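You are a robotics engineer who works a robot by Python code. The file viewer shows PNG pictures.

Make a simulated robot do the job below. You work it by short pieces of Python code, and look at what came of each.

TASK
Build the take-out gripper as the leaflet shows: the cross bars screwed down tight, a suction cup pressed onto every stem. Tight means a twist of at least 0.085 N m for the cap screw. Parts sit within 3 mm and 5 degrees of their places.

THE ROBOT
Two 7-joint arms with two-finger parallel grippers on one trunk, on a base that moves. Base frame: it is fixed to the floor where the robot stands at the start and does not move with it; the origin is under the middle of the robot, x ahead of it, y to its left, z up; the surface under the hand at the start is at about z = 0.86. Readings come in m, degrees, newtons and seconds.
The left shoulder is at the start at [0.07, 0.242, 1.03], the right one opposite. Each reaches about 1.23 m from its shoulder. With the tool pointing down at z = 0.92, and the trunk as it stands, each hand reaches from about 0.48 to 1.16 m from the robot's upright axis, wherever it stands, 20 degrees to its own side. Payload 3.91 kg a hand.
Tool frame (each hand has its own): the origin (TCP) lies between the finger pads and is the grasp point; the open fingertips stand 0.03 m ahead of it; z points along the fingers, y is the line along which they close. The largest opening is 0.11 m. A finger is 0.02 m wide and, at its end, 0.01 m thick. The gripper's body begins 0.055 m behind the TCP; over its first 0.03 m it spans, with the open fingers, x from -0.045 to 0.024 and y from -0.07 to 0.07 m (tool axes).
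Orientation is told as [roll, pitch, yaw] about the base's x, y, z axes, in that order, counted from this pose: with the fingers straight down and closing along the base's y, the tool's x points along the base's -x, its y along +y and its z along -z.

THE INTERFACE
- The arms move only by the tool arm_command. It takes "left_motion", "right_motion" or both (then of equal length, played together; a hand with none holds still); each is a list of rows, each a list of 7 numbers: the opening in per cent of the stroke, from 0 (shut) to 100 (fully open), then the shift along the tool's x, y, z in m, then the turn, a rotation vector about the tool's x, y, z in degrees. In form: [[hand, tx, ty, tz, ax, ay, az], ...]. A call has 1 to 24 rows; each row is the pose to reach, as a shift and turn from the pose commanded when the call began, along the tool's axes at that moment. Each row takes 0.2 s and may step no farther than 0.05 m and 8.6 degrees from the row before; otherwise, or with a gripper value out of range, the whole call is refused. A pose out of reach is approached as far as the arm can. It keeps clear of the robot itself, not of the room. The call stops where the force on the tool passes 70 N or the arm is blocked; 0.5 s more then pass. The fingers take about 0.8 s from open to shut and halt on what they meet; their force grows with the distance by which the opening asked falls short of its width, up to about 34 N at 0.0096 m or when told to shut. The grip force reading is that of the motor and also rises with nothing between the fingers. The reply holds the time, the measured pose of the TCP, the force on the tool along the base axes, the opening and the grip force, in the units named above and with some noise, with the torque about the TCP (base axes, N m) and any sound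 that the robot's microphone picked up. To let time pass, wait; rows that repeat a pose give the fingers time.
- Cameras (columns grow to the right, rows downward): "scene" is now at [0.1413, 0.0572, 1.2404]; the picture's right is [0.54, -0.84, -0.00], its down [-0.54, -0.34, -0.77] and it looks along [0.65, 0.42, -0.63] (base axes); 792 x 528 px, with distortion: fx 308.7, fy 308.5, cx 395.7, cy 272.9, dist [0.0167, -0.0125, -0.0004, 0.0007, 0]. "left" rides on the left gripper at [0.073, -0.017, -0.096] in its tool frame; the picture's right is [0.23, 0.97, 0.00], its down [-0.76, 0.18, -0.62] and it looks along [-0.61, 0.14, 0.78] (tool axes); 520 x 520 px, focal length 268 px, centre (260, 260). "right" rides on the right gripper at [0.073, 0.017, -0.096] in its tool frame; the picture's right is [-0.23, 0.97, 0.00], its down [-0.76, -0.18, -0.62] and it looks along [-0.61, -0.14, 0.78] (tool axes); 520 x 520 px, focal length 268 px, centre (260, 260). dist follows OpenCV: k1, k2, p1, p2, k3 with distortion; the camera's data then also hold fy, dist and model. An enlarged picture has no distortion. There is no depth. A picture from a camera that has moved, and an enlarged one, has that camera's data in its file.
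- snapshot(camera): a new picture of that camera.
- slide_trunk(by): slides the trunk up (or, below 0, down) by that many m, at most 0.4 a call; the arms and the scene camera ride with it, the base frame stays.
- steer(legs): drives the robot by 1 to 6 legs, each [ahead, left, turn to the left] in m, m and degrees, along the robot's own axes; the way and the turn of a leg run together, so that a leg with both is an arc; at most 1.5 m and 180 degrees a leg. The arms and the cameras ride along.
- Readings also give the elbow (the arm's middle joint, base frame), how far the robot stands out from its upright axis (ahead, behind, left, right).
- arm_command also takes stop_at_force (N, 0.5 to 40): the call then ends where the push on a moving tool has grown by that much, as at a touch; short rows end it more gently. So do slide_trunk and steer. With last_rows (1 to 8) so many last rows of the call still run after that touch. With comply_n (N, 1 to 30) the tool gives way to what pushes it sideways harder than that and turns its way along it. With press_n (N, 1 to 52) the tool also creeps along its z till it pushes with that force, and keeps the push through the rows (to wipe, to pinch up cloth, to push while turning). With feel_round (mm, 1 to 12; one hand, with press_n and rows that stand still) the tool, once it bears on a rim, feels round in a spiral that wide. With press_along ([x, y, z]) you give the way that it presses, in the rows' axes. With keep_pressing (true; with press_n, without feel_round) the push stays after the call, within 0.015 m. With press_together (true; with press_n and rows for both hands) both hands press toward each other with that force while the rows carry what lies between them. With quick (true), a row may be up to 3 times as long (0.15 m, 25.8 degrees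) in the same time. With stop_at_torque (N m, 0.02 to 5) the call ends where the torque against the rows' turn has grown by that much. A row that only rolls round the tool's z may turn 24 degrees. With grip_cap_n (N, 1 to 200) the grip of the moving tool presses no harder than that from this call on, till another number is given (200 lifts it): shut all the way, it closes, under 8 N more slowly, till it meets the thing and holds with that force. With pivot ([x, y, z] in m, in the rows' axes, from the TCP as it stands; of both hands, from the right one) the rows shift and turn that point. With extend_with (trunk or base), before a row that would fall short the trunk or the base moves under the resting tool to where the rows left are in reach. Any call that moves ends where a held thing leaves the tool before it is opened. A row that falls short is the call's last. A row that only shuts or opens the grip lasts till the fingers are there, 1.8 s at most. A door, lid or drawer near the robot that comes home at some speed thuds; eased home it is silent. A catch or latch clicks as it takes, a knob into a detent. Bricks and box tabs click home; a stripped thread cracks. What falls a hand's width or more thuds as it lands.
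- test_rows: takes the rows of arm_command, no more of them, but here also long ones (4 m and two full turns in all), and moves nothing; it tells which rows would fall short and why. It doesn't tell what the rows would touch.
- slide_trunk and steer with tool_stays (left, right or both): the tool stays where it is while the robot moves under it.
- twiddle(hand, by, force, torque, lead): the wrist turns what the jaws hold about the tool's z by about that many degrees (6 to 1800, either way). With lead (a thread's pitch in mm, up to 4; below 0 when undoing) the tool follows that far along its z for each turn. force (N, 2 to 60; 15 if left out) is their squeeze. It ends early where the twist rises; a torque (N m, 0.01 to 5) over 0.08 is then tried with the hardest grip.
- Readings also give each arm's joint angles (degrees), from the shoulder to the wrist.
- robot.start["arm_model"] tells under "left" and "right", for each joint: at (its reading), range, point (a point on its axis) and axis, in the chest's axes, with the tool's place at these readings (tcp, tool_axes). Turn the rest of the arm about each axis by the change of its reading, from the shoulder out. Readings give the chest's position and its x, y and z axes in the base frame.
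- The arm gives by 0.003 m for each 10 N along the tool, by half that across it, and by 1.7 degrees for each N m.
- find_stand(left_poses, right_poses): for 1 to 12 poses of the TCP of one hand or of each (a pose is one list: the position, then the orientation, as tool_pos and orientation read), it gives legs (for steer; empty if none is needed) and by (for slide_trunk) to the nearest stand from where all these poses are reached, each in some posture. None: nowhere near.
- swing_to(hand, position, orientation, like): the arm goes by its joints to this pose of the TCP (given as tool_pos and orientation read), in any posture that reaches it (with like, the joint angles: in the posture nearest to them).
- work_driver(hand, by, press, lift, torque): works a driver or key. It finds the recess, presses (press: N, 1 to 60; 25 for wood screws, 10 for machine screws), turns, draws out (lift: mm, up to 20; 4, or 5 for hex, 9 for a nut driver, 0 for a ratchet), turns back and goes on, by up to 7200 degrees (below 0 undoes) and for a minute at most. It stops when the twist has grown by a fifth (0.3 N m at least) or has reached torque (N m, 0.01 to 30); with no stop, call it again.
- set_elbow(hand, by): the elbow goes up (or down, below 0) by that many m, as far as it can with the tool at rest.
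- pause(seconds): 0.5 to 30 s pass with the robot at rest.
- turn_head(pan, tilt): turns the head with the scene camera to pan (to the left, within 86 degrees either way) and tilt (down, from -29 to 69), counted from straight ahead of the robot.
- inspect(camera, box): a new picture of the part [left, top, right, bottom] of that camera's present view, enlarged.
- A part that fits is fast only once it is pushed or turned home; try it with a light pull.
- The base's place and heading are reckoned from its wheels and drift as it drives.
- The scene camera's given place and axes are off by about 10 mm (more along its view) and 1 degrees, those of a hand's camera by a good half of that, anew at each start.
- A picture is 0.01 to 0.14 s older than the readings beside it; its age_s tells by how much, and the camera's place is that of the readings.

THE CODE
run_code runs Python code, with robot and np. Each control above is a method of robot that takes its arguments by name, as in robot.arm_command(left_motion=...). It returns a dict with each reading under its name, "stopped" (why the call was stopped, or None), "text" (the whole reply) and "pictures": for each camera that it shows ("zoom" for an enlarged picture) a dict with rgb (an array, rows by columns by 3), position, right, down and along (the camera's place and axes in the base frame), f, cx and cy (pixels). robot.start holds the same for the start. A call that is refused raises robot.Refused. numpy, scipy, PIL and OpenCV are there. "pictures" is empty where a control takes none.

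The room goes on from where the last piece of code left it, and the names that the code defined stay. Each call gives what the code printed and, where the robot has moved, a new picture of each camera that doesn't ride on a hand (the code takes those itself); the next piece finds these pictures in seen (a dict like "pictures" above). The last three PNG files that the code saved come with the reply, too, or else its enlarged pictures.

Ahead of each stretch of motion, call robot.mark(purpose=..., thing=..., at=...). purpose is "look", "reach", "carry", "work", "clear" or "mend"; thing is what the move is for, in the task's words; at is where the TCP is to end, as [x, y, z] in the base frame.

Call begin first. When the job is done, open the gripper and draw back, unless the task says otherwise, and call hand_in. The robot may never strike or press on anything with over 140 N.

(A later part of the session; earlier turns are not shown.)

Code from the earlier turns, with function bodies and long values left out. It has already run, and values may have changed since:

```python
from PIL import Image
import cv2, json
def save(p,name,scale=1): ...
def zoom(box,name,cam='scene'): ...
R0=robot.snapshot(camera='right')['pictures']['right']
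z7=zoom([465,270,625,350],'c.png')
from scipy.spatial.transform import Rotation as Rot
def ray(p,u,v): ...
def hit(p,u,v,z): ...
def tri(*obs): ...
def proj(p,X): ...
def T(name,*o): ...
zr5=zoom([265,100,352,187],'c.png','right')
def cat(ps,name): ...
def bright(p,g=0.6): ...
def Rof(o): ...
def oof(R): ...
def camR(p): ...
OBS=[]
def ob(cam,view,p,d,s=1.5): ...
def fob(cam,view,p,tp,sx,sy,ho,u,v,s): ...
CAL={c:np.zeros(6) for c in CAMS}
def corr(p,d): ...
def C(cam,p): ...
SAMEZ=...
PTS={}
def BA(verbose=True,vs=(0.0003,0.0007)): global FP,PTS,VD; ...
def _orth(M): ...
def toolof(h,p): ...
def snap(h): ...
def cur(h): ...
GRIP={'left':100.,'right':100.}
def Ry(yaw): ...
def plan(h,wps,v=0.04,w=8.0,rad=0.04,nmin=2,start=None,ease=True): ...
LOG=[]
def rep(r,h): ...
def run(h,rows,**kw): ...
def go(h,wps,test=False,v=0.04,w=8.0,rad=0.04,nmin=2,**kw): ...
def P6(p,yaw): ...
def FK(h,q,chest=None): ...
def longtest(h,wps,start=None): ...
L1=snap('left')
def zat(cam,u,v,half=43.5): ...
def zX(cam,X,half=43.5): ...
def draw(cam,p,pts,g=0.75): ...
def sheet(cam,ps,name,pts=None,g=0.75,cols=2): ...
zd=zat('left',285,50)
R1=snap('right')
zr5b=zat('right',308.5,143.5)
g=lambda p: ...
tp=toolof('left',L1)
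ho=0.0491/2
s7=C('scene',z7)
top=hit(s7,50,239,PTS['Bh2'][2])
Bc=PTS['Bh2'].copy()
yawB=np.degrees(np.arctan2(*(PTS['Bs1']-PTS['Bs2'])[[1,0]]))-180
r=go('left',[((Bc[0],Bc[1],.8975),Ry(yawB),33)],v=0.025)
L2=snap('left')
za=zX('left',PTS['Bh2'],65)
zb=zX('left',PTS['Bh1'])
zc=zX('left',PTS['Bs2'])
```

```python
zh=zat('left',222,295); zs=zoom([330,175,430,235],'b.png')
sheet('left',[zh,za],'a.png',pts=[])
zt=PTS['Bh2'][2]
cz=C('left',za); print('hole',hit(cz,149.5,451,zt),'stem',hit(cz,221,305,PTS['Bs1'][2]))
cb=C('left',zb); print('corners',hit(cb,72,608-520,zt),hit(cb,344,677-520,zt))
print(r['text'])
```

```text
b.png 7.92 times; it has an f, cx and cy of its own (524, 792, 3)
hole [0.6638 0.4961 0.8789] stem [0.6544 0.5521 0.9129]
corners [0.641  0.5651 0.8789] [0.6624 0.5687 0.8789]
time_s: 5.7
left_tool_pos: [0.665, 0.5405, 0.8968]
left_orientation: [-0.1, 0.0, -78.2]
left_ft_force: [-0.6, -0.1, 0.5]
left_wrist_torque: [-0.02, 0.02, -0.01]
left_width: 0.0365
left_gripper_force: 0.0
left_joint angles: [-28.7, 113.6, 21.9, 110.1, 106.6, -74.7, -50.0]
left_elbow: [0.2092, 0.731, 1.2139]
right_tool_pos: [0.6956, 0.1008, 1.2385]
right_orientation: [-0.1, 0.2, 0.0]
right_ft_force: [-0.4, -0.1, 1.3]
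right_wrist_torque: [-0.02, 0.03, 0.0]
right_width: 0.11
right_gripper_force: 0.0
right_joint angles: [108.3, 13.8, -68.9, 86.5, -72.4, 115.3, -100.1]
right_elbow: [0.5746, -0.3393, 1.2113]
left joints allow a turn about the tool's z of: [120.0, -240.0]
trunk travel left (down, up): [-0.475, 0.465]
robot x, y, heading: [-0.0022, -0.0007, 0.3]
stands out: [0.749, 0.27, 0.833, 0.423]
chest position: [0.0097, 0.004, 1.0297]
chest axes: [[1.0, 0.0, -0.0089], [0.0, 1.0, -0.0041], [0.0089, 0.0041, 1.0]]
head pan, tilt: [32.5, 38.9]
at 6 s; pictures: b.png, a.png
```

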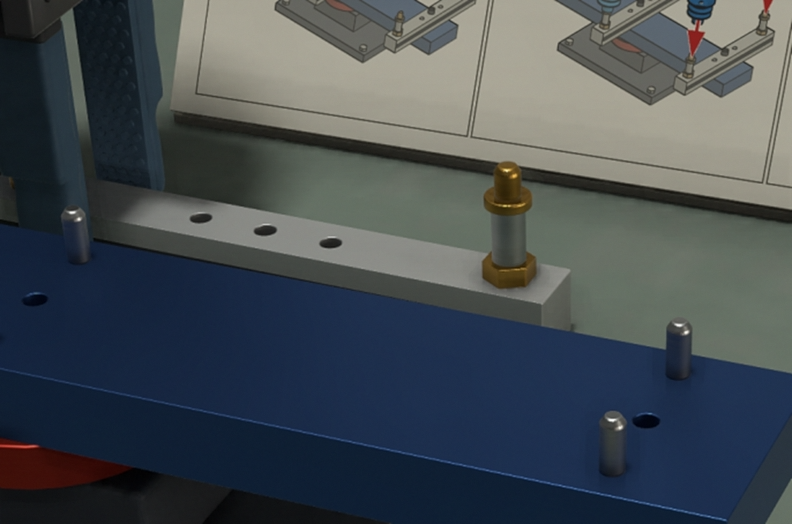

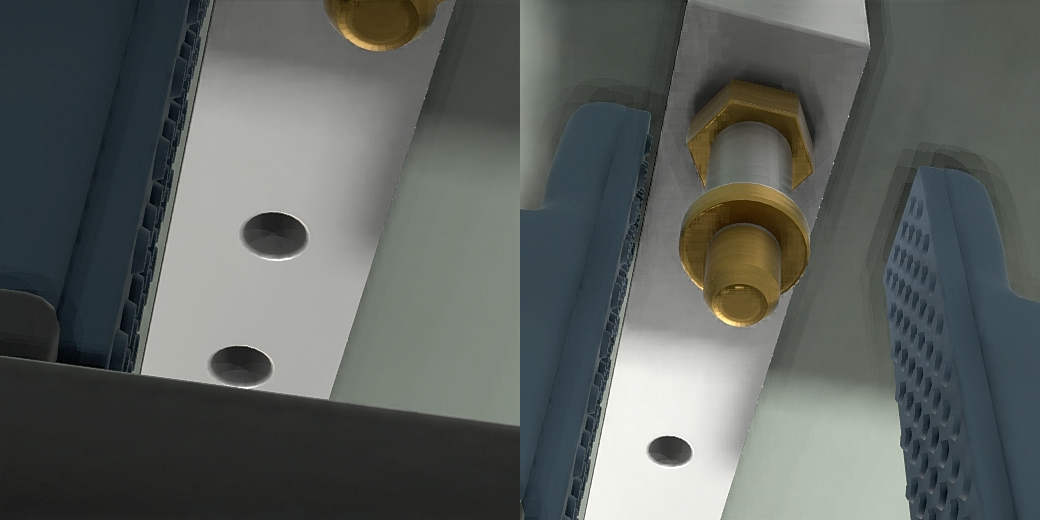

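```python
ze=zat('left',70,180); zf=zat('left',405,245)
def crop(p,u,v,half=43,s=6):
    u0=int(u-half); v0=int(v-half); im=p['rgb'][v0:v0+2*half,u0:u0+2*half]
    big=cv2.resize(im,None,fx=s,fy=s,interpolation=cv2.INTER_CUBIC); big=cv2.copyMakeBorder(big,0,520-big.shape[0],0,520-big.shape[1],cv2.BORDER_CONSTANT)
    q=dict(p); q['rgb']=big; q['f']=p['f']*s; q['cx']=(p['cx']-u0+.5)*s-.5; q['cy']=(p['cy']-v0+.5)*s-.5; return q
zg=crop(L1,135,130); zi=crop(L1,365,185)
sheet('left',[ze,zf,zg,zi],'a.png',pts=[])
# pixel convention check
print(za['cx'],za['cy'],za['f'], zh['cx'],zh['cy'],zh['f'])
```

```text
292.0 328.0 1071.8 484.5 53.2 1583.4
at 6 s; pictures: a.png
```

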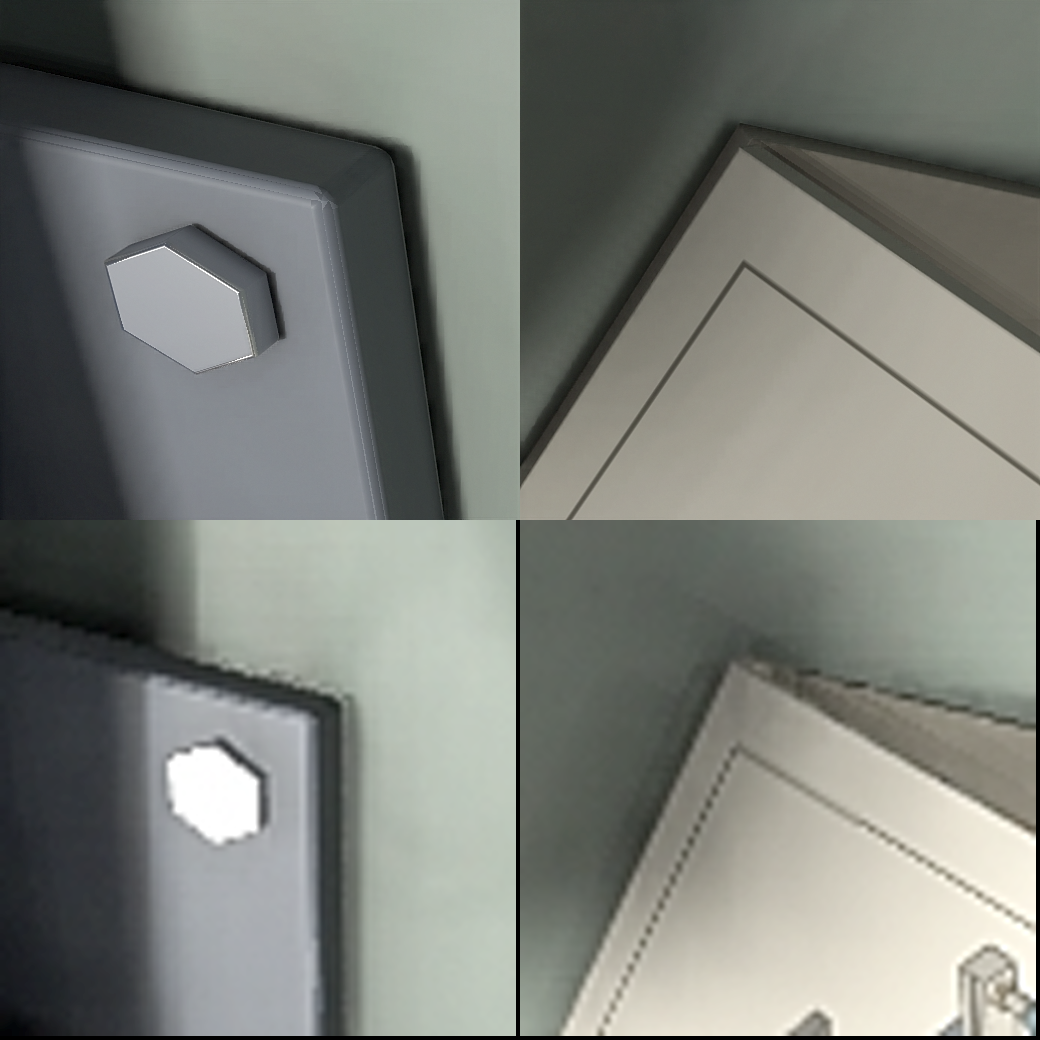

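```python
ob('left','l2',ze,dict(bolt3=(181,309),baseLF=(322,200)),2); ob('left','l2',zf,dict(leafIL=(744-520,263)),1.5)
ob('left','l1',zg,dict(bolt3=(213,794-520),baseLF=(312,715-520)),3); ob('left','l1',zi,dict(leafIL=(737-520,746-520)),3)
ob('scene','s0',lf0:=robot.start['pictures']['scene'],{},1)
SAMEZ+= [['bolt1','bolt2','bolt3'],['baseRN','baseLF']]
for n,uv,p in (('bolt3',(181,309),ze),('leafIL',(224,263),zf)): pass
ob('left','l2',zh,dict(B2h1=(274,235.5),B2h2=(240.5,366.5)),1); ob('left','l2',za,dict(B2s1=(221,305)),2)
ob('scene','s1',zs,dict(B2h1=(200.5,218),B2h2=(265,230),B2h3=(330,242.5),B2s2=(508,164),hM=(35,299.5),hR=(646,420.5),pRN=(612,414),pRF=(680,321),pMF=(73,210)),2)
SAMEZ[1]+=['B2h1','B2h2','B2h3']; SAMEZ.append(['Bs1','Bs2','B2s1','B2s2'])
BA(verbose=['h','B','bolt','leaf'],vs=(0.001,0.002)); print({k:v*1000 for k,v in VD.items()})
for l in LOG: print(l)
```

```text
cost 23.501247256238873 n 352 fp [0.0097 0.0299 0.0008]
scene [14.4437 13.9122  6.4619] [-1.0364 -0.7421  0.4689] +- [1.8944 1.5967 1.3097] [0.1736 0.1356 0.1162]
left [ 4.257  -1.654  -9.1942] [-0.1206  0.3461  0.6707] +- [0.4516 0.8013 1.1635] [0.1872 0.1486 0.1076]
right [1.963  1.6192 6.0362] [ 0.0576 -0.0021 -0.0297] +- [0.6884 0.8351 1.0932] [0.2289 0.2345 0.1162]
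finger res [-0.1 -0.1 -0.1  0.3  0.1  0.2  0.1 -0.3 -0.2 -0.2  0.4 -0.2 -0.1 -0.  -0.   0.4  0.4  0.  -0.5 -0.2 -0.1  0.1 -0.1 -0.   0.2  0.3  0.1  0.1  0.  -0.5]
B2h1 [0.6638 0.4963 0.8789] [0.8 0.8 1.4]
B2h2 [0.6675 0.4747 0.879 ] [0.8 0.9 1.4]
B2h3 [0.6713 0.453  0.8791] [1.6 1.3 1.5]
B2s1 [0.6542 0.5532 0.9137] [0.8 1.  1.6]
B2s2 [0.6826 0.3963 0.9137] [2.1 1.6 1.6]
Bh1 [0.66   0.5579 0.8791] [0.8 0.7 1.4]
Bh2 [0.6645 0.5363 0.8791] [0.8 0.7 1.4]
Bh3 [0.6689 0.5147 0.8792] [0.8 0.7 1.4]
Bs1 [0.648  0.6144 0.9136] [0.8 0.8 1.6]
Bs2 [0.681  0.4576 0.9137] [0.8 1.  1.5]
bolt1 [0.5006 0.3515 0.8748] [0.9 0.8 1.5]
bolt2 [0.4713 0.5069 0.8746] [0.8 0.8 1.5]
bolt3 [0.5669 0.5251 0.8746] [0.8 0.8 1.5]
hL [0.5043 0.5957 0.9293] [0.8 0.9 1.4]
hM [0.5341 0.4385 0.9293] [0.7 0.7 1.3]
hR [0.5636 0.2813 0.9294] [0.9 0.7 1.3]
leafI [0.8286 0.1721 0.871 ] [1.7 1.1 2.1]
leafIL [0.7477 0.5653 0.8697] [1.8 1.  2.6]
{'l0': array([-0.328 ,  0.4102,  0.9116, -0.0267,  0.6011,  0.1667]), 'l1': array([-0.6592, -0.1973, -0.1018, -0.1168, -0.503 ,  0.2143]), 'l2': array([ 0.2645, -0.4017, -0.798 , -0.0654, -0.2   ,  0.673 ]), 'r0': array([-0.121 ,  0.0169, -0.5382,  0.096 , -0.122 , -0.6205]), 's0': array([ 0.1619,  0.0217,  0.0257, -0.282 ,  0.7099,  0.2391]), 's1': array([ 0.4329,  0.3101,  0.0579, -0.5409,  0.2417,  0.1498])}
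('left', array([0.6632, 0.5346, 0.987 ]), array([  0.2,   0.3, -78.2]), array([0.6641, 0.5338, 0.9868]), array([  0.0873,   0.3952, -78.1777]))
('left', array([0.665 , 0.5405, 0.8968]), array([ -0.1,   0. , -78.2]), array([0.6633, 0.5379, 0.8959]), array([ -0.1291,  -0.0735, -78.1528]))
at 6 s; pictures: none, as the robot has not moved
```

```python
Bc=PTS['B2h2'].copy()
robot.mark(purpose='mend',thing='cross bar behind the beam',at=[Bc[0],Bc[1],.895])
t,R=cur('left'); mid=t+R@np.array([-0.012,-0.005,0])
r=go('left',[(mid,Ry(-79),36),((Bc[0],Bc[1],.895),Ry(-80.0),36)],v=0.02,rad=0.01)
L3=snap('left'); za=zX('left',PTS['B2h2'],65); zb=zX('left',PTS['B2h1']);zc=zX('left',PTS['B2h3'])
sheet('left',[L3,za,zb,zc],'a.png',pts=[PTS[n] for n in PTS if n.startswith(('B2','bolt','h'))])
```

```text
left t 7.3 stop: None | cam-tcp [0.6668 0.4744 0.8955] [  0.18  -0.2  -80.22] | read [0.6681, 0.4745, 0.895] [0.3, -0.4, -80.2] F [-0.4, -0.6, 0.0] T [-0.03, -0.03, 0.02] w 0.0396 gf 0.0 J [-32.1, 118.4, 24.8, 113.5, 108.2, -70.8, -45.9]
    left joints allow a turn about the tool's z of: [120.0, -230.0]
at 7 s; pictures: scene, a.png
```

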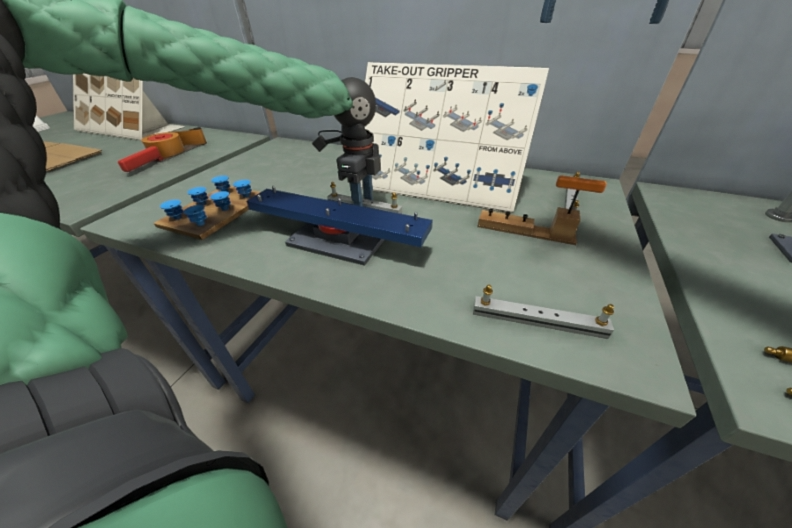

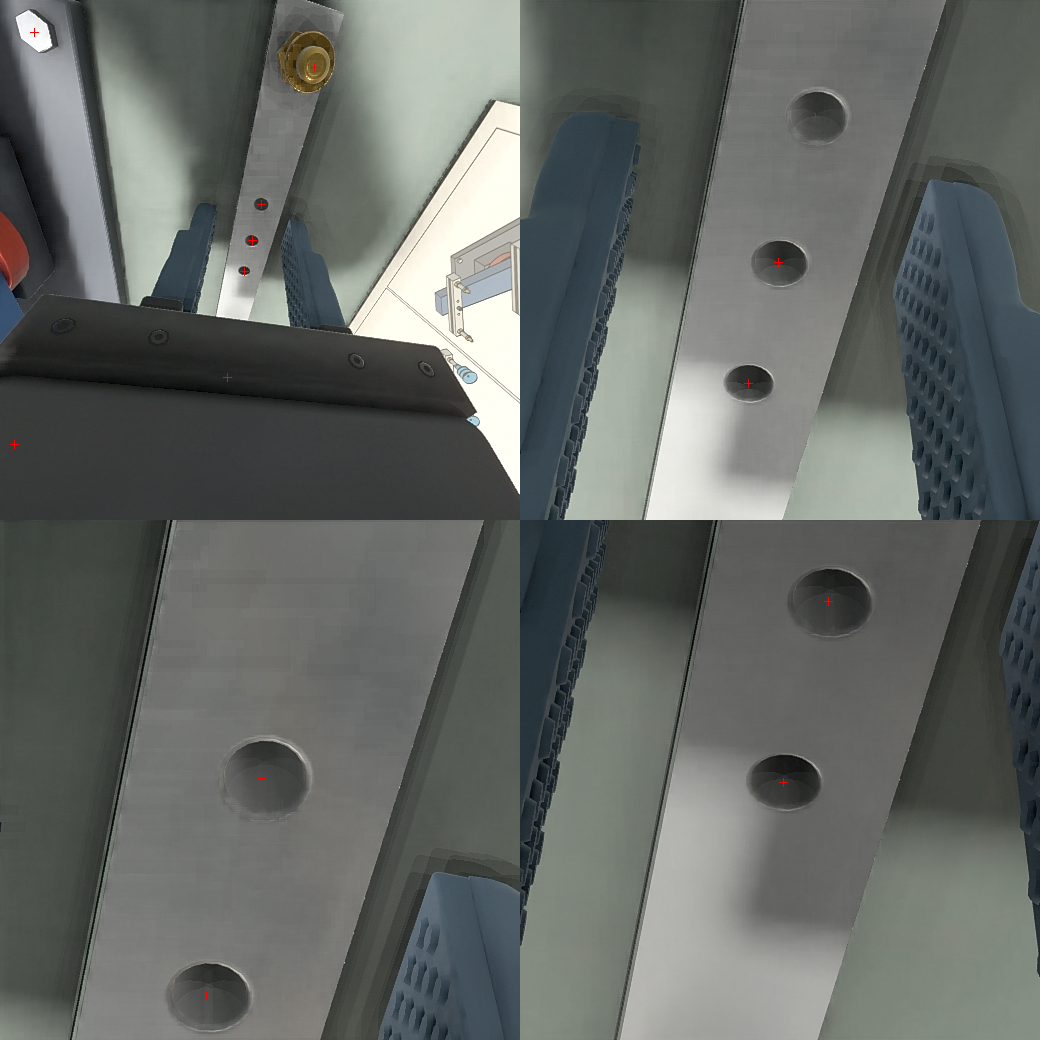

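```python
ob('left','l3',zb,dict(B2h1=(265,777.5-520),B2h2=(208.5,996.5-520)),1); ob('left','l3',zc,dict(B2h3=(784-520,782-520)),1)
ob('left','l3',L3,dict(bolt3=(34,32),B2s1=(314,67),leafIL=(497,128)),0.7)
BA(verbose=['h','B2'],vs=(0.0003,0.0006))
def grip(h,val,n=1,**kw): return run(h,[[val,0,0,0,0,0,0]]*n,**kw)
robot.mark(purpose='reach',thing='cross bar behind the beam',at=[float(x) for x in cur('left')[0]])
r=grip('left',0)
L4=snap('left'); za=zX('left',PTS['B2h2'],65); zb=zX('left',PTS['B2h1']);zc=zX('left',PTS['B2h3'])
sheet('left',[L4,za,zb,zc],'a.png',pts=[PTS[n] for n in PTS if n.startswith(('B2','bolt','h'))])
```

```text
cost 32.03762586837848 n 370 fp [0.0098 0.0299 0.0009]
scene [14.5246 14.5433  6.6437] [-0.9678 -0.7201  0.4473] +- [1.3644 1.3661 1.0036] [0.1205 0.1021 0.0848]
left [ 4.1477 -2.0592 -9.3777] [-0.275   0.3708  0.7007] +- [0.2678 0.6702 0.9719] [0.0893 0.0808 0.0915]
right [1.973  1.7273 5.807 ] [ 0.0828 -0.0056 -0.0381] +- [0.4587 0.7231 0.9819] [0.1472 0.1519 0.0948]
finger res [-0.1  0.1 -0.1  0.5  0.3  0.1  0.2 -0.5 -0.  -0.3  0.5 -0.2 -0.2 -0.  -0.1  0.4  0.2 -0.2 -0.6 -0.4 -0.4  0.3 -0.4  0.1  0.1  0.3  0.3  0.1  0.2 -0.5]
B2h1 [0.6638 0.4967 0.8797] [0.3 0.4 1.1]
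B2h2 [0.6676 0.4749 0.8795] [0.3 0.5 1.2]
B2h3 [0.6712 0.4533 0.8796] [0.3 0.5 1.2]
B2s1 [0.6541 0.5531 0.9139] [0.3 0.4 1.2]
B2s2 [0.6831 0.3969 0.9139] [1.7 1.2 1.3]
hL [0.5043 0.596  0.9296] [0.6 0.6 1.2]
hM [0.5343 0.4387 0.9295] [0.4 0.4 1.1]
hR [0.5635 0.2814 0.9297] [0.6 0.5 1.1]
left t 8.1 stop: None | cam-tcp [0.6663 0.4742 0.8955] [  0.11  -0.25 -80.22] | read [0.6677, 0.4742, 0.8949] [0.2, -0.4, -80.2] F [0.1, -0.6, -0.1] T [0.05, -0.02, -0.03] w 0.0211 gf 34.4 J [-32.1, 118.4, 24.8, 113.5, 108.3, -70.9, -45.9]
    left joints allow a turn about the tool's z of: [120.0, -230.0]
at 8 s; pictures: scene, a.png
```

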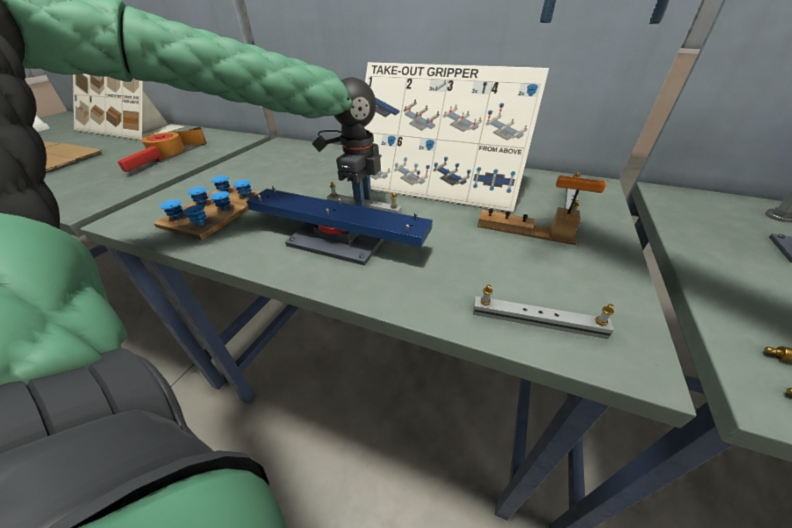

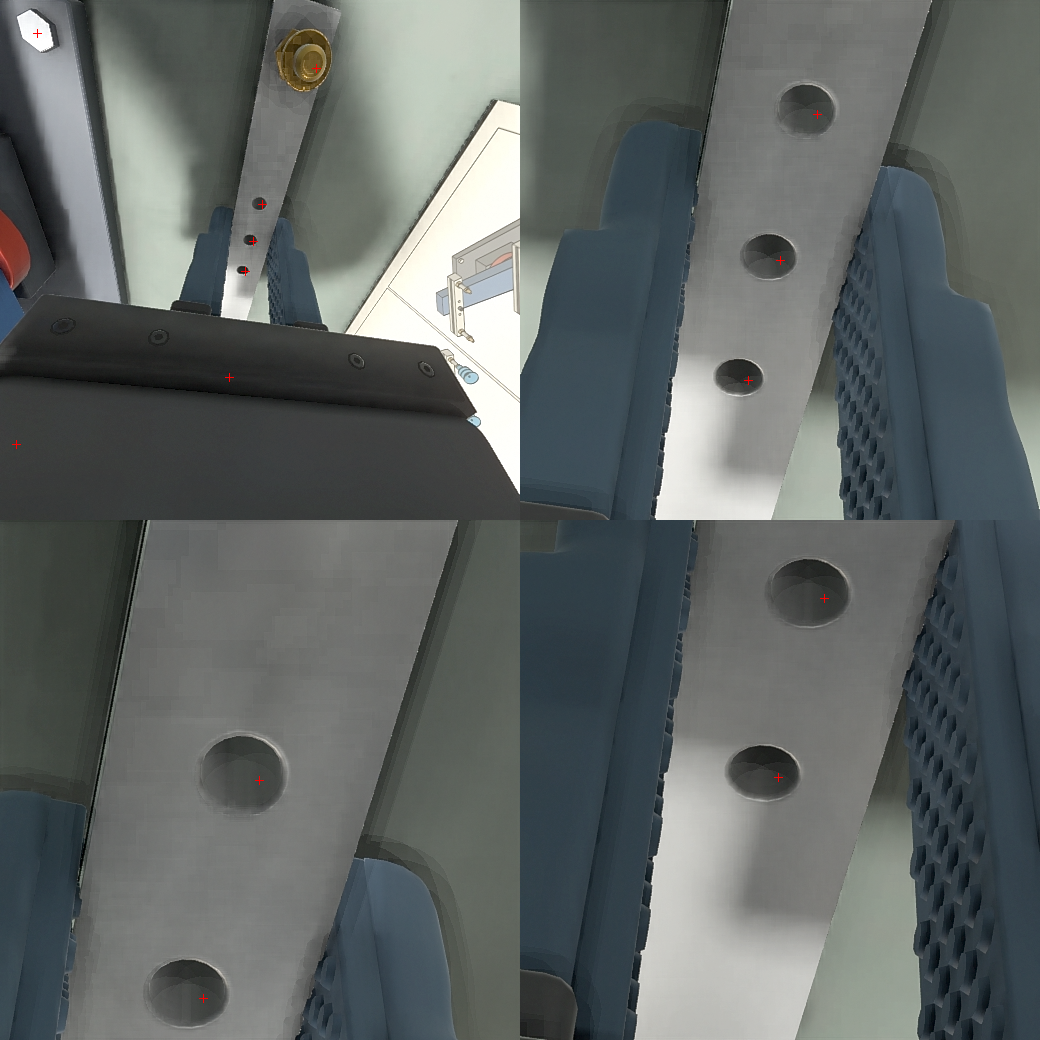

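```python
def inhand(h,p,X):
    t,R=toolof(h,p); return R.T@(np.array(X)-t)
zt=PTS['B2h2'][2]
Hh=[inhand('left',L4,hit(C('left',p),u,v,zt)) for p,u,v in ((zb,243,773.5-520),(zb,187,993.5-520),(zc,763-520,772.5-520))]
print(np.array(Hh)*1000)
upT=toolof('left',L4)[1].T@np.array([0,0,1.]); print(upT)
ub=(PTS['hL']-PTS['hR']); ub[2]=0; ub/=np.linalg.norm(ub); uc=np.array([ub[1],-ub[0],0]); YAW=np.degrees(np.arctan2(uc[1],uc[0])); print(YAW,ub,uc)
t,R=cur('left')
pre=PTS['hL']-0.045*ub+np.array([0,0,0.036+0.04])
robot.mark(purpose='carry',thing='cross bar',at=[float(x) for x in PTS['hL']+[0,0,.036]])
r=go('left',[(t+[0,0,0.135],R,0),(pre,Ry(YAW),0)],v=0.035,rad=0.035)
L5=snap('left'); za=zX('left',PTS['pLN']); zb=zX('left',PTS['pLF']); tt,RR=toolof('left',L5); zc=zX('left',tt+RR@Hh[1],65)
sheet('left',[L5,za,zb,zc],'a.png',pts=[PTS[n] for n in PTS if n.startswith(('p','c','bolt','h'))]+[tt+RR@x for x in Hh])
```

```text
[[ 22.8985  -0.0429  15.8175]
 [  0.7245  -0.143   15.9148]
 [-21.1291  -0.2354  16.0107]]
[-0.0044  0.0019 -1.    ]
10.65647633138205 [-0.1849  0.9828  0.    ] [0.9828 0.1849 0.    ]
left t 12.0 stop: None | cam-tcp [0.5159 0.5511 1.0081] [-0.04 -0.12 10.79] | read [0.5147, 0.5531, 1.0089] [-0.1, -0.2, 10.8] F [-0.5, -0.2, -0.9] T [0.0, 0.02, 0.04] w 0.0211 gf 33.5 J [18.9, 108.5, -8.8, 123.4, 110.1, -88.8, 39.6]
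    left joints allow a turn about the tool's z of: [210.0, -150.0]
at 12 s; pictures: scene, a.png
```

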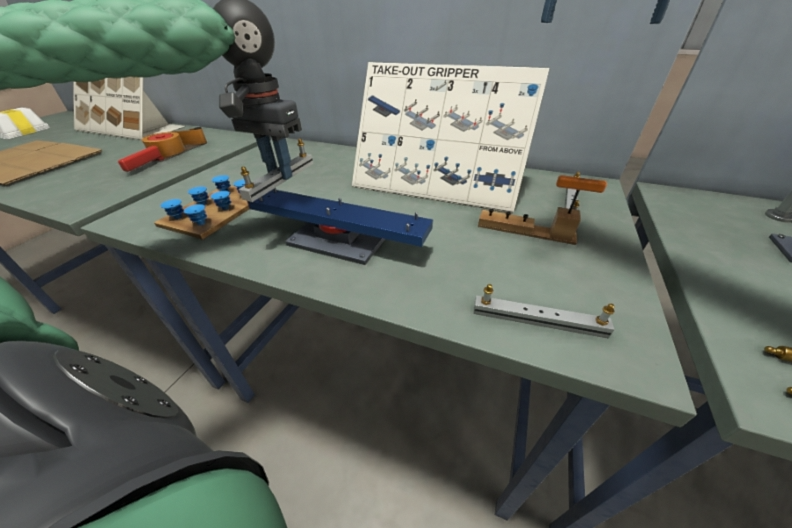

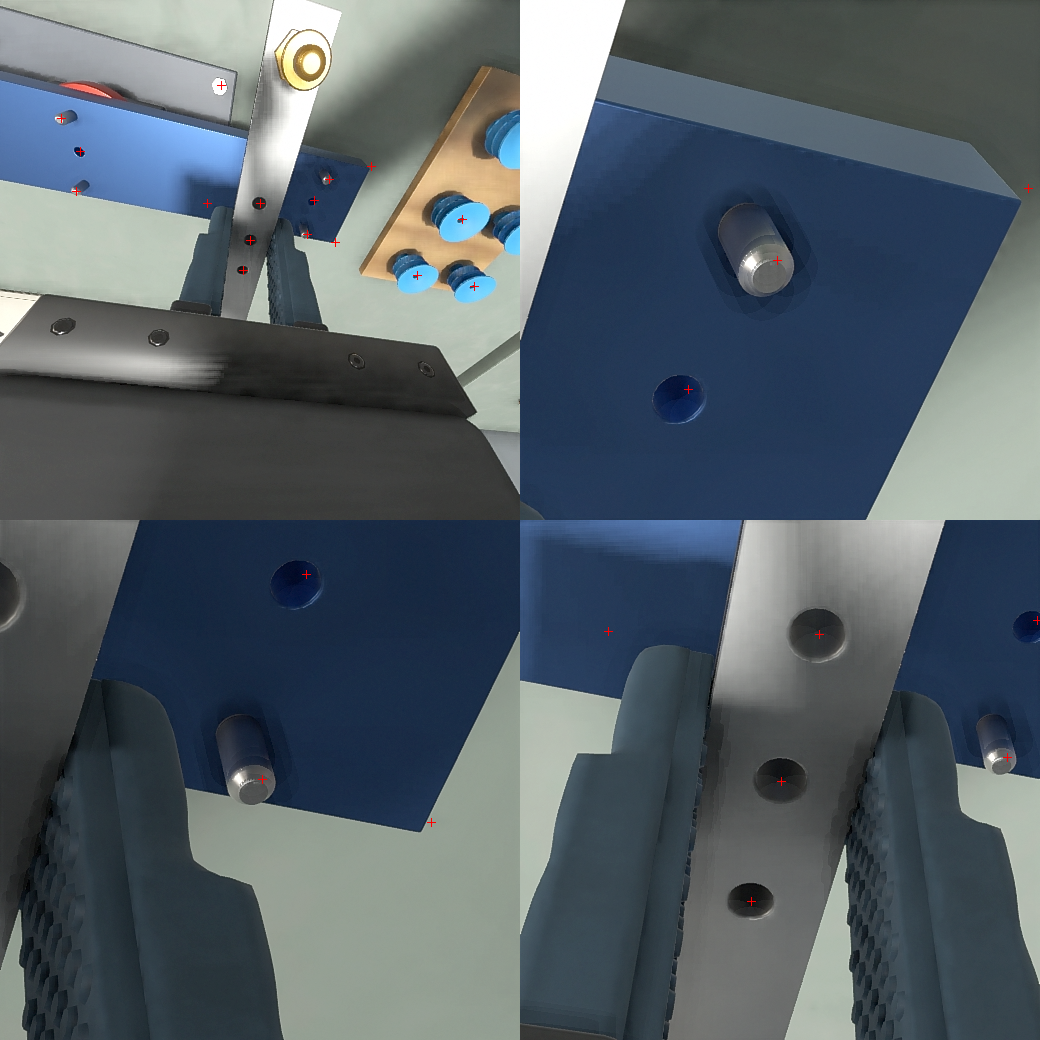

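```python
ob('left','l5',za,dict(pLN=(248,273),hL=(159,399),cLN=(500,200)),1); ob('left','l5',zb,dict(hL=(296,64),pLF=(251,271),cLF=(422,312)),1)
zd=zX('left',PTS['hM']); ze=zX('left',PTS['bolt2']); zf=zat('left',445,250,60); zg=zX('left',PTS['cup3'])
sheet('left',[zd,ze,zf,zg],'a.png',pts=[PTS[n] for n in PTS if n.startswith(('p','c','bolt','h'))])
```

```text
at 12 s; pictures: a.png
```

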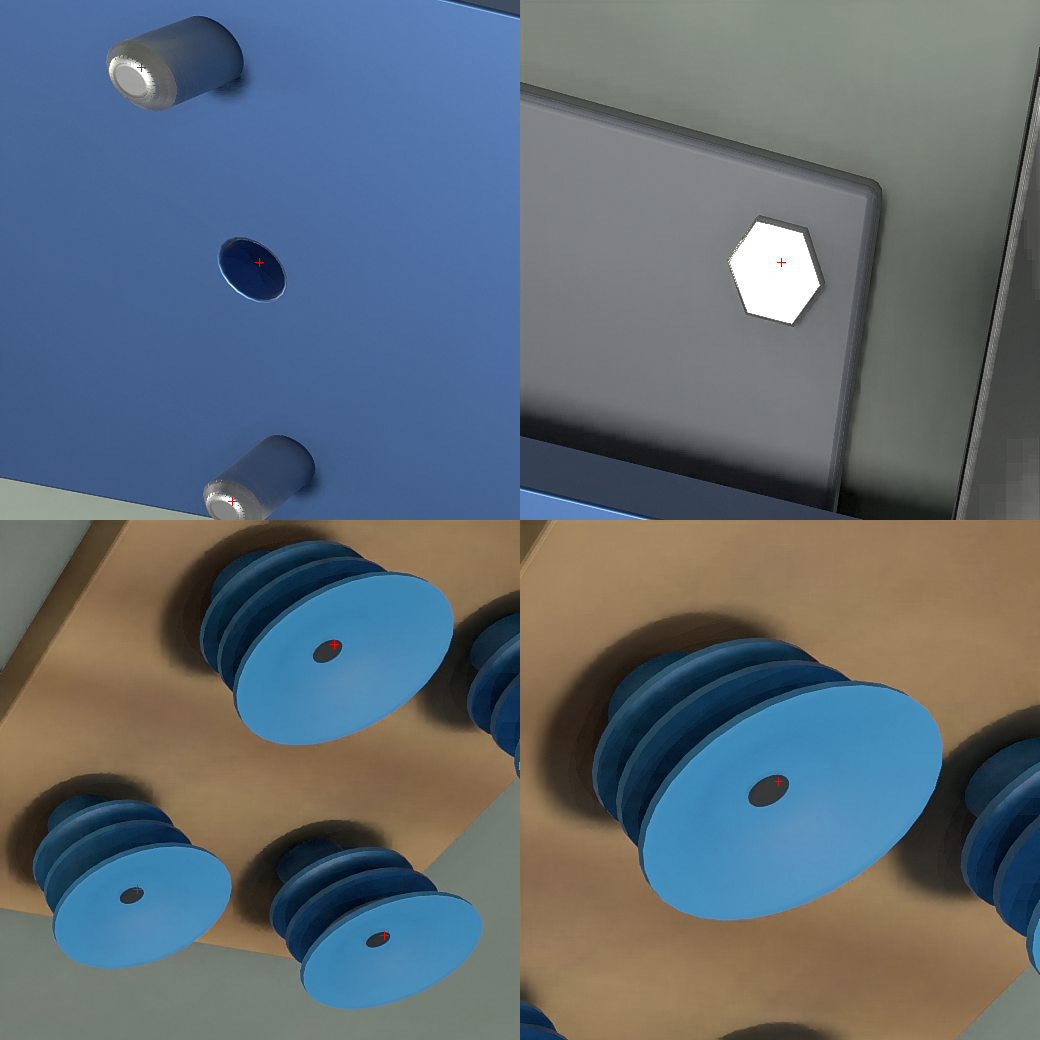

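```python
ob('left','l5',zd,dict(pMN=(129,79),hM=(252.5,269),pMF=(224,508)),1); ob('left','l5',ze,dict(bolt2=(255,272)),1)
ob('left','l5',zf,dict(cup5=(132,375),cup4=(377.5,420)),1); ob('left','l5',zg,dict(cup3=(249,271)),1)
# the first, far views of the pin tips were rough: give them less weight
OBS[:]=[o[:6]+(4.0,) if (o[3].startswith('p') and o[1] in('s0','l0')) else o for o in OBS]
ob('left','l4',L4,dict(bolt3=(36,31.5)),0.8)
BA(verbose=['h','p','B2','cup'],vs=(0.0003,0.0006)); print({k:v*1000 for k,v in VD.items()})
def CV(cam,view,p): return corr(p,CAL[cam]+VD.get(view,0))
q=CV('left','l5',zc); tt,RR=toolof('left',L5)
def hit_tool(q,tt,RR,u,v,zt_):
    o,d=ray(q,u,v); o=RR.T@(o-tt); d=RR.T@d; return o+d*(zt_-o[2])/d[2]
zin=inhand('left',L4,[0.6665,0.4745,PTS['B2h2'][2]])[2]
Hh=[hit_tool(q,tt,RR,u-520,v-520,zin+dz) for (u,v),dz in zip(((817.5,635),(780,780.5),(750.5,901)),(-.0001,0,.0001))]
print(np.array(Hh)*1000)
print('pins in tool',[1000*RR.T@(PTS[n]-tt) for n in('pLN','hL','pLF')])
```

```text
cost 38.859747845404215 n 410 fp [0.0098 0.0299 0.0008]
scene [14.2658 14.3766  7.0097] [-0.9548 -0.6959  0.4595] +- [1.3241 1.3594 0.9918] [0.12   0.1004 0.0834]
left [ 4.2561 -2.1146 -9.2327] [-0.2965  0.3603  0.7013] +- [0.2612 0.6681 0.9297] [0.0854 0.0784 0.0856]
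right [1.9653 1.6411 5.9251] [ 0.0527 -0.0056 -0.0183] +- [0.4527 0.7196 0.9614] [0.1451 0.1499 0.0935]
finger res [-0.4  0.1 -0.3  0.4 -0.   0.1 -0.1 -0.5 -0.  -0.2  0.6 -0.2 -0.2 -0.1 -0.2  0.4 -0.1 -0.2 -0.9 -0.4 -0.2  0.3 -0.3  0.2  0.   0.3  0.   0.  -0.1 -0.6]
B2h1 [0.6639 0.4968 0.8798] [0.3 0.4 1.1]
B2h2 [0.6677 0.4749 0.8796] [0.3 0.4 1.1]
B2h3 [0.6713 0.4534 0.8797] [0.3 0.5 1.1]
B2s1 [0.6542 0.5531 0.9139] [0.3 0.3 1.1]
B2s2 [0.6834 0.3969 0.914 ] [1.6 1.2 1.2]
cup0 [0.3963 0.7938 0.9031] [0.7 1.  1.3]
cup1 [0.4092 0.7252 0.9031] [0.6 0.8 1.2]
cup2 [0.4652 0.807  0.9031] [0.7 1.  1.3]
cup3 [0.4781 0.738  0.9032] [0.6 0.8 1.3]
cup4 [0.5342 0.8202 0.903 ] [0.8 1.1 1.3]
cup5 [0.5467 0.751  0.9031] [0.7 0.9 1.3]
hL [0.505  0.5958 0.9297] [0.4 0.4 1.2]
hM [0.5345 0.4387 0.9295] [0.3 0.3 1.1]
hR [0.5638 0.2816 0.9298] [0.6 0.4 1.1]
pLF [0.5267 0.5995 0.9434] [0.5 0.4 1.2]
pLN [0.4832 0.5914 0.9434] [0.4 0.4 1.2]
pMF [0.556  0.4426 0.9433] [0.3 0.3 1.1]
pMN [0.513  0.4344 0.9434] [0.4 0.4 1.2]
pRF [0.5856 0.2859 0.9434] [1.  0.7 1.2]
pRN [0.5426 0.2782 0.9435] [0.9 0.7 1.2]
{'l0': array([-0.135 ,  0.2264,  0.4226, -0.27  , -0.0865,  0.4801]), 'l1': array([-0.3315, -0.0404, -0.1638,  0.0166, -0.4014, -0.0405]), 'l2': array([ 0.2996, -0.0285, -0.4927, -0.009 ,  0.2496,  0.1177]), 'l3': array([ 0.0199,  0.1216,  0.2134, -0.1158, -0.1275,  0.041 ]), 'l4': array([ 0.0217,  0.1451,  0.1409, -0.0954,  0.0501, -0.0358]), 'l5': array([ 0.5243, -0.5465, -0.1004,  0.4275,  0.5731, -0.3734]), 'r0': array([-0.0012,  0.0381, -0.11  , -0.0058, -0.013 , -0.0402]), 's0': array([ 0.1026, -0.0811,  0.0303,  0.126 ,  0.4218,  0.1693]), 's1': array([ 0.0956,  0.1228,  0.0332, -0.3098,  0.0859, -0.0235])}
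[[ 23.5472   0.3563  15.7093]
 [  1.7009   0.2002  15.8093]
 [-20.1019   0.265   15.9093]]
pins in tool [array([24.7441, 45.7446, 64.6435]), array([ 2.5016, 46.0084, 78.3907]), array([-19.506 ,  45.5936,  64.7123])]
at 12 s; pictures: none, as the robot has not moved
```

```python
hc=np.mean(Hh,axis=0)+[0,0,0.020]
Rt=Ry(YAW); seatL=PTS['hL']-Rt@hc; print(seatL)
r=go('left',[(seatL+[0,0,0.03]-0.004*ub,Rt,0),(seatL+[0,0,0.017],Rt,0)],v=0.015,rad=0.01)
tt,RR=cur('left'); print('err',(tt+RR@hc-PTS['hL'])*1000)
L6=snap('left'); zb=zX('left',PTS['cLN']); zc=zX('left',PTS['hM']); zd=zX('left',PTS['pLN'])
sheet('left',[L6,zb,zc,zd],'a.png',pts=[PTS[n] for n in PTS if n.startswith(('p','c','bolt','h'))])
zs=zoom([240,165,320,215],'b.png')
```

```text
[0.5068 0.5959 0.9655]
left t 13.4 stop: None | cam-tcp [0.5056 0.5969 0.9814] [ 0.2   0.24 10.76] | read [0.5057, 0.5976, 0.9824] [0.1, 0.1, 10.8] F [0.1, 0.0, -0.8] T [-0.03, 0.01, -0.01] w 0.0211 gf 34.0 J [25.9, 110.4, -20.6, 121.9, 108.5, -85.8, 33.8]
    left joints allow a turn about the tool's z of: [200.0, -160.0]
err [-1.3608  1.1048 15.8484]
b.png 9.94 times; it has an f, cx and cy of its own (524, 792, 3)
at 13 s; pictures: scene, a.png, b.png
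```

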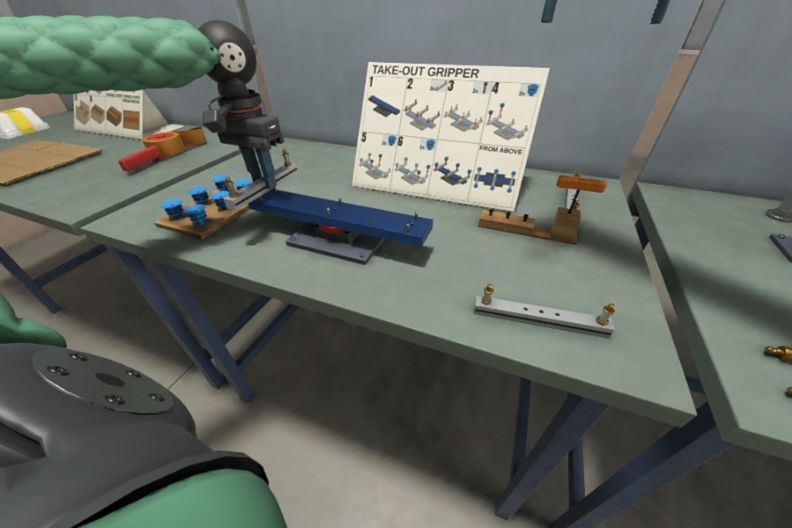

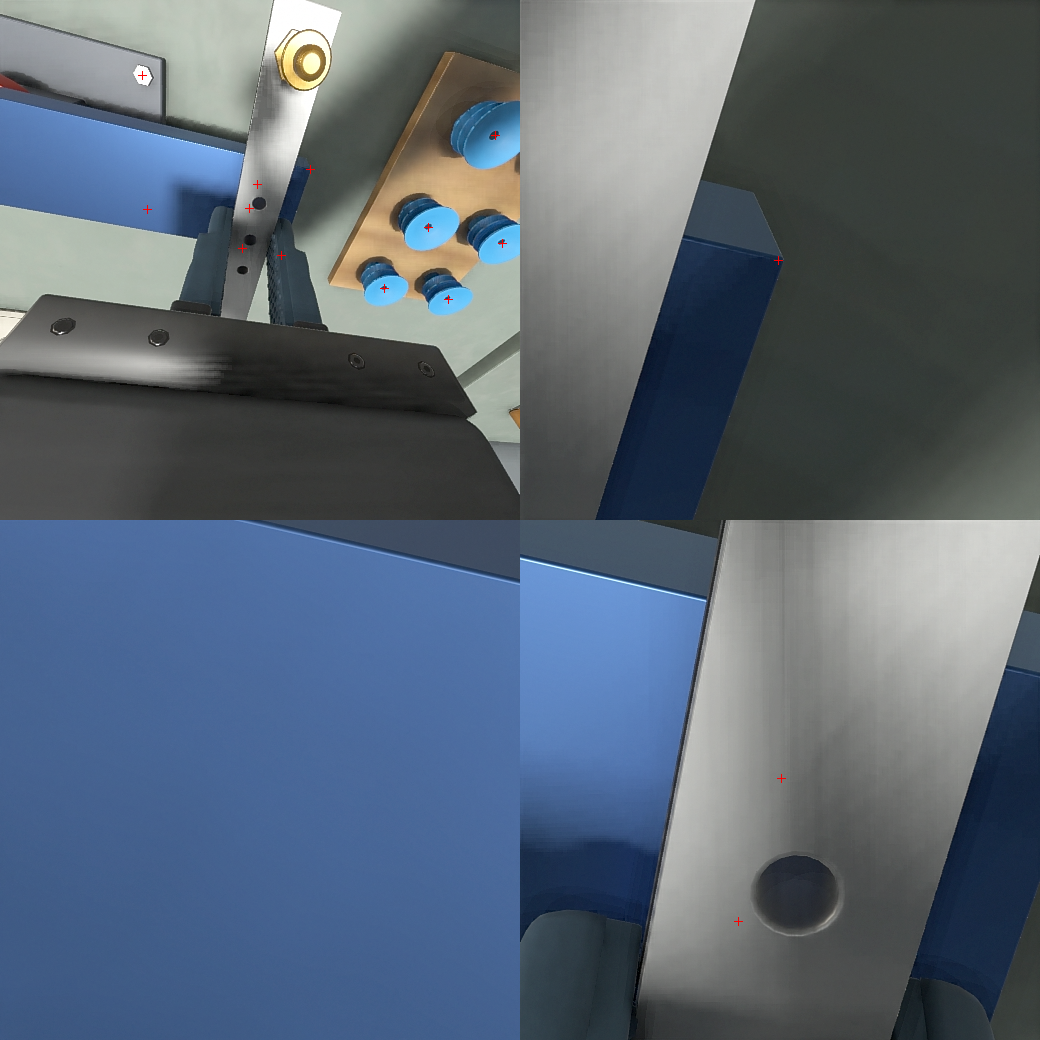

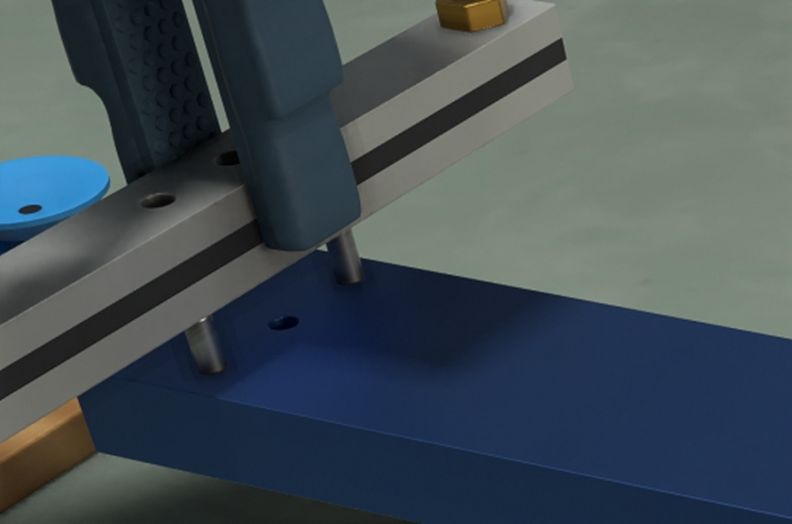

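```python
def rel(h,pts,g=None,rots=None):
    """rows from base-frame offsets"""
    t,R=cur(h); g=GRIP[h] if g is None else g; rows=[]
    for i,d in enumerate(pts):
        rv=[0,0,0] if rots is None else list(rots[i])
        rows.append([float(g[i] if hasattr(g,'__len__') else g)]+[float(x) for x in R.T@np.array(d,float)]+[float(x) for x in rv])
    return rows
dx,dy=0.0013,-0.0008
rv=Rot.from_matrix(cur('left')[1].T@Rt).as_rotvec(degrees=True)*0.7
zs_=[-0.0005,-0.002,-0.005,-0.008,-0.011,-0.014,-0.016,-0.0175]
r=run('left',rel('left',[(dx,dy,z_) for z_ in zs_],rots=[rv]*len(zs_)),stop_at_force=8)
tt,RR=cur('left'); print('err',(tt+RR@hc-PTS['hL'])*1000)
zs=zoom([240,165,320,215],'b.png')
```

```text
left t 15.2 stop: None | cam-tcp [0.5047 0.5958 0.9651] [-0.23  0.27 10.82] | read [0.506, 0.5966, 0.9661] [-0.2, 0.1, 10.7] F [-4.1, 1.6, 1.2] T [0.08, 0.07, -0.03] w 0.0211 gf 34.4 J [25.8, 109.9, -22.1, 122.2, 107.6, -84.4, 34.0]
    left joints allow a turn about the tool's z of: [200.0, -160.0]
err [-2.1726 -0.223  -0.4193]
b.png 9.94 times; it has an f, cx and cy of its own (524, 792, 3)
at 15 s; pictures: scene, b.png
```

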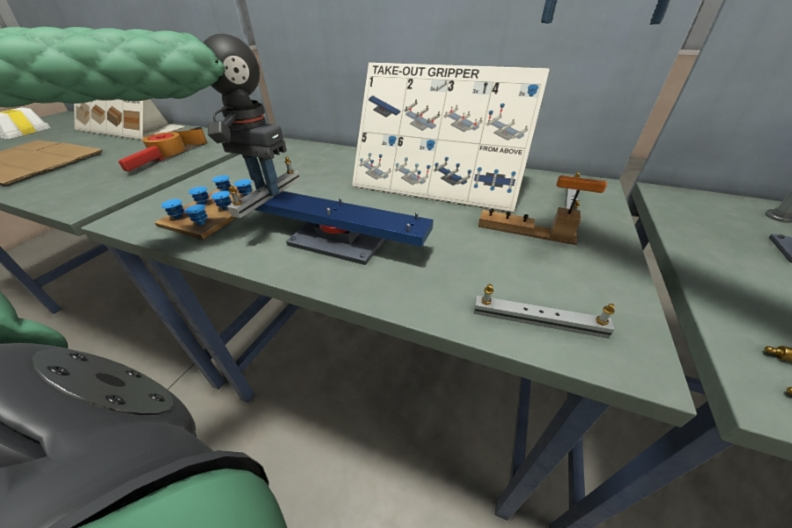

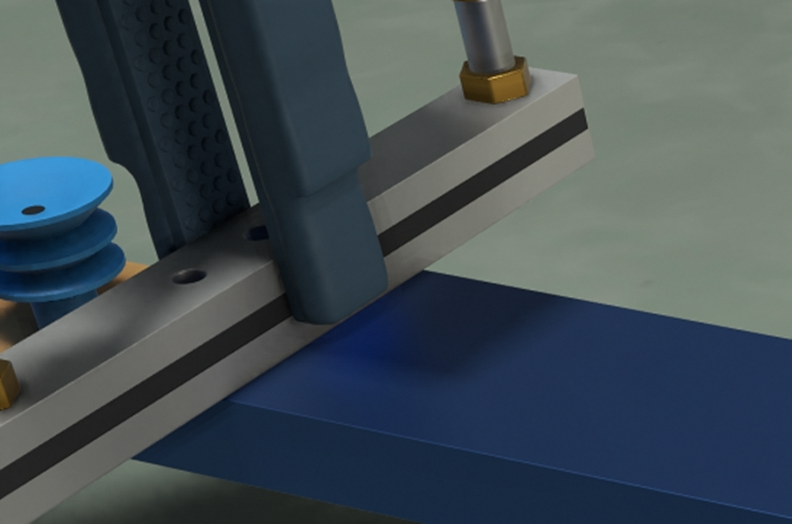

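```python
L7=snap('left'); tt,RR=toolof('left',L7); za=zX('left',tt+RR@Hh[1],65); zb=zX('left',PTS['cLN']); zc=zX('left',PTS['bolt2']); zd=zX('left',PTS['cup3'])
sheet('left',[za,zb,zc,zd],'a.png',pts=[PTS[n] for n in PTS if n.startswith(('c','bolt'))]+[tt+RR@x for x in Hh])
```

```text
at 15 s; pictures: a.png
```

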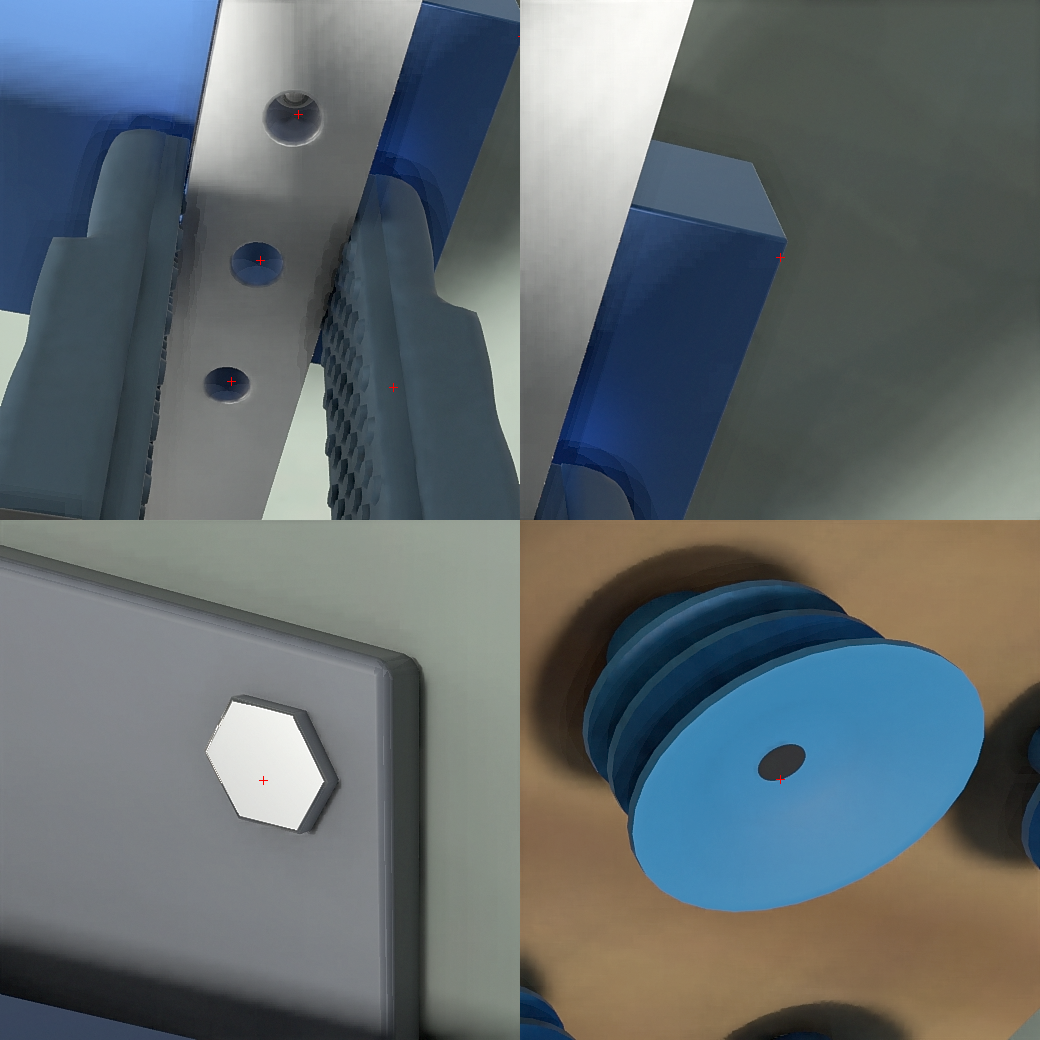

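```python
ob('left','l7',zb,dict(cLN=(266,240)),1.5); ob('left','l7',zc,dict(bolt2=(269,245)),1); ob('left','l7',zd,dict(cup3=(261.5,242)),1)
ob('left','l7',za,dict(bLh1=(292.5,118),bLh2=(256.5,264),bLh3=(227,384.5)),1)
ze=zX('left',PTS['cup5']); zf=zX('left',PTS['cup1']); zg=zat('left',305,60)
sheet('left',[ze,zf,zg],'a.png',pts=[PTS[n] for n in PTS if n.startswith(('c','bolt'))])
```

```text
at 15 s; pictures: a.png
```

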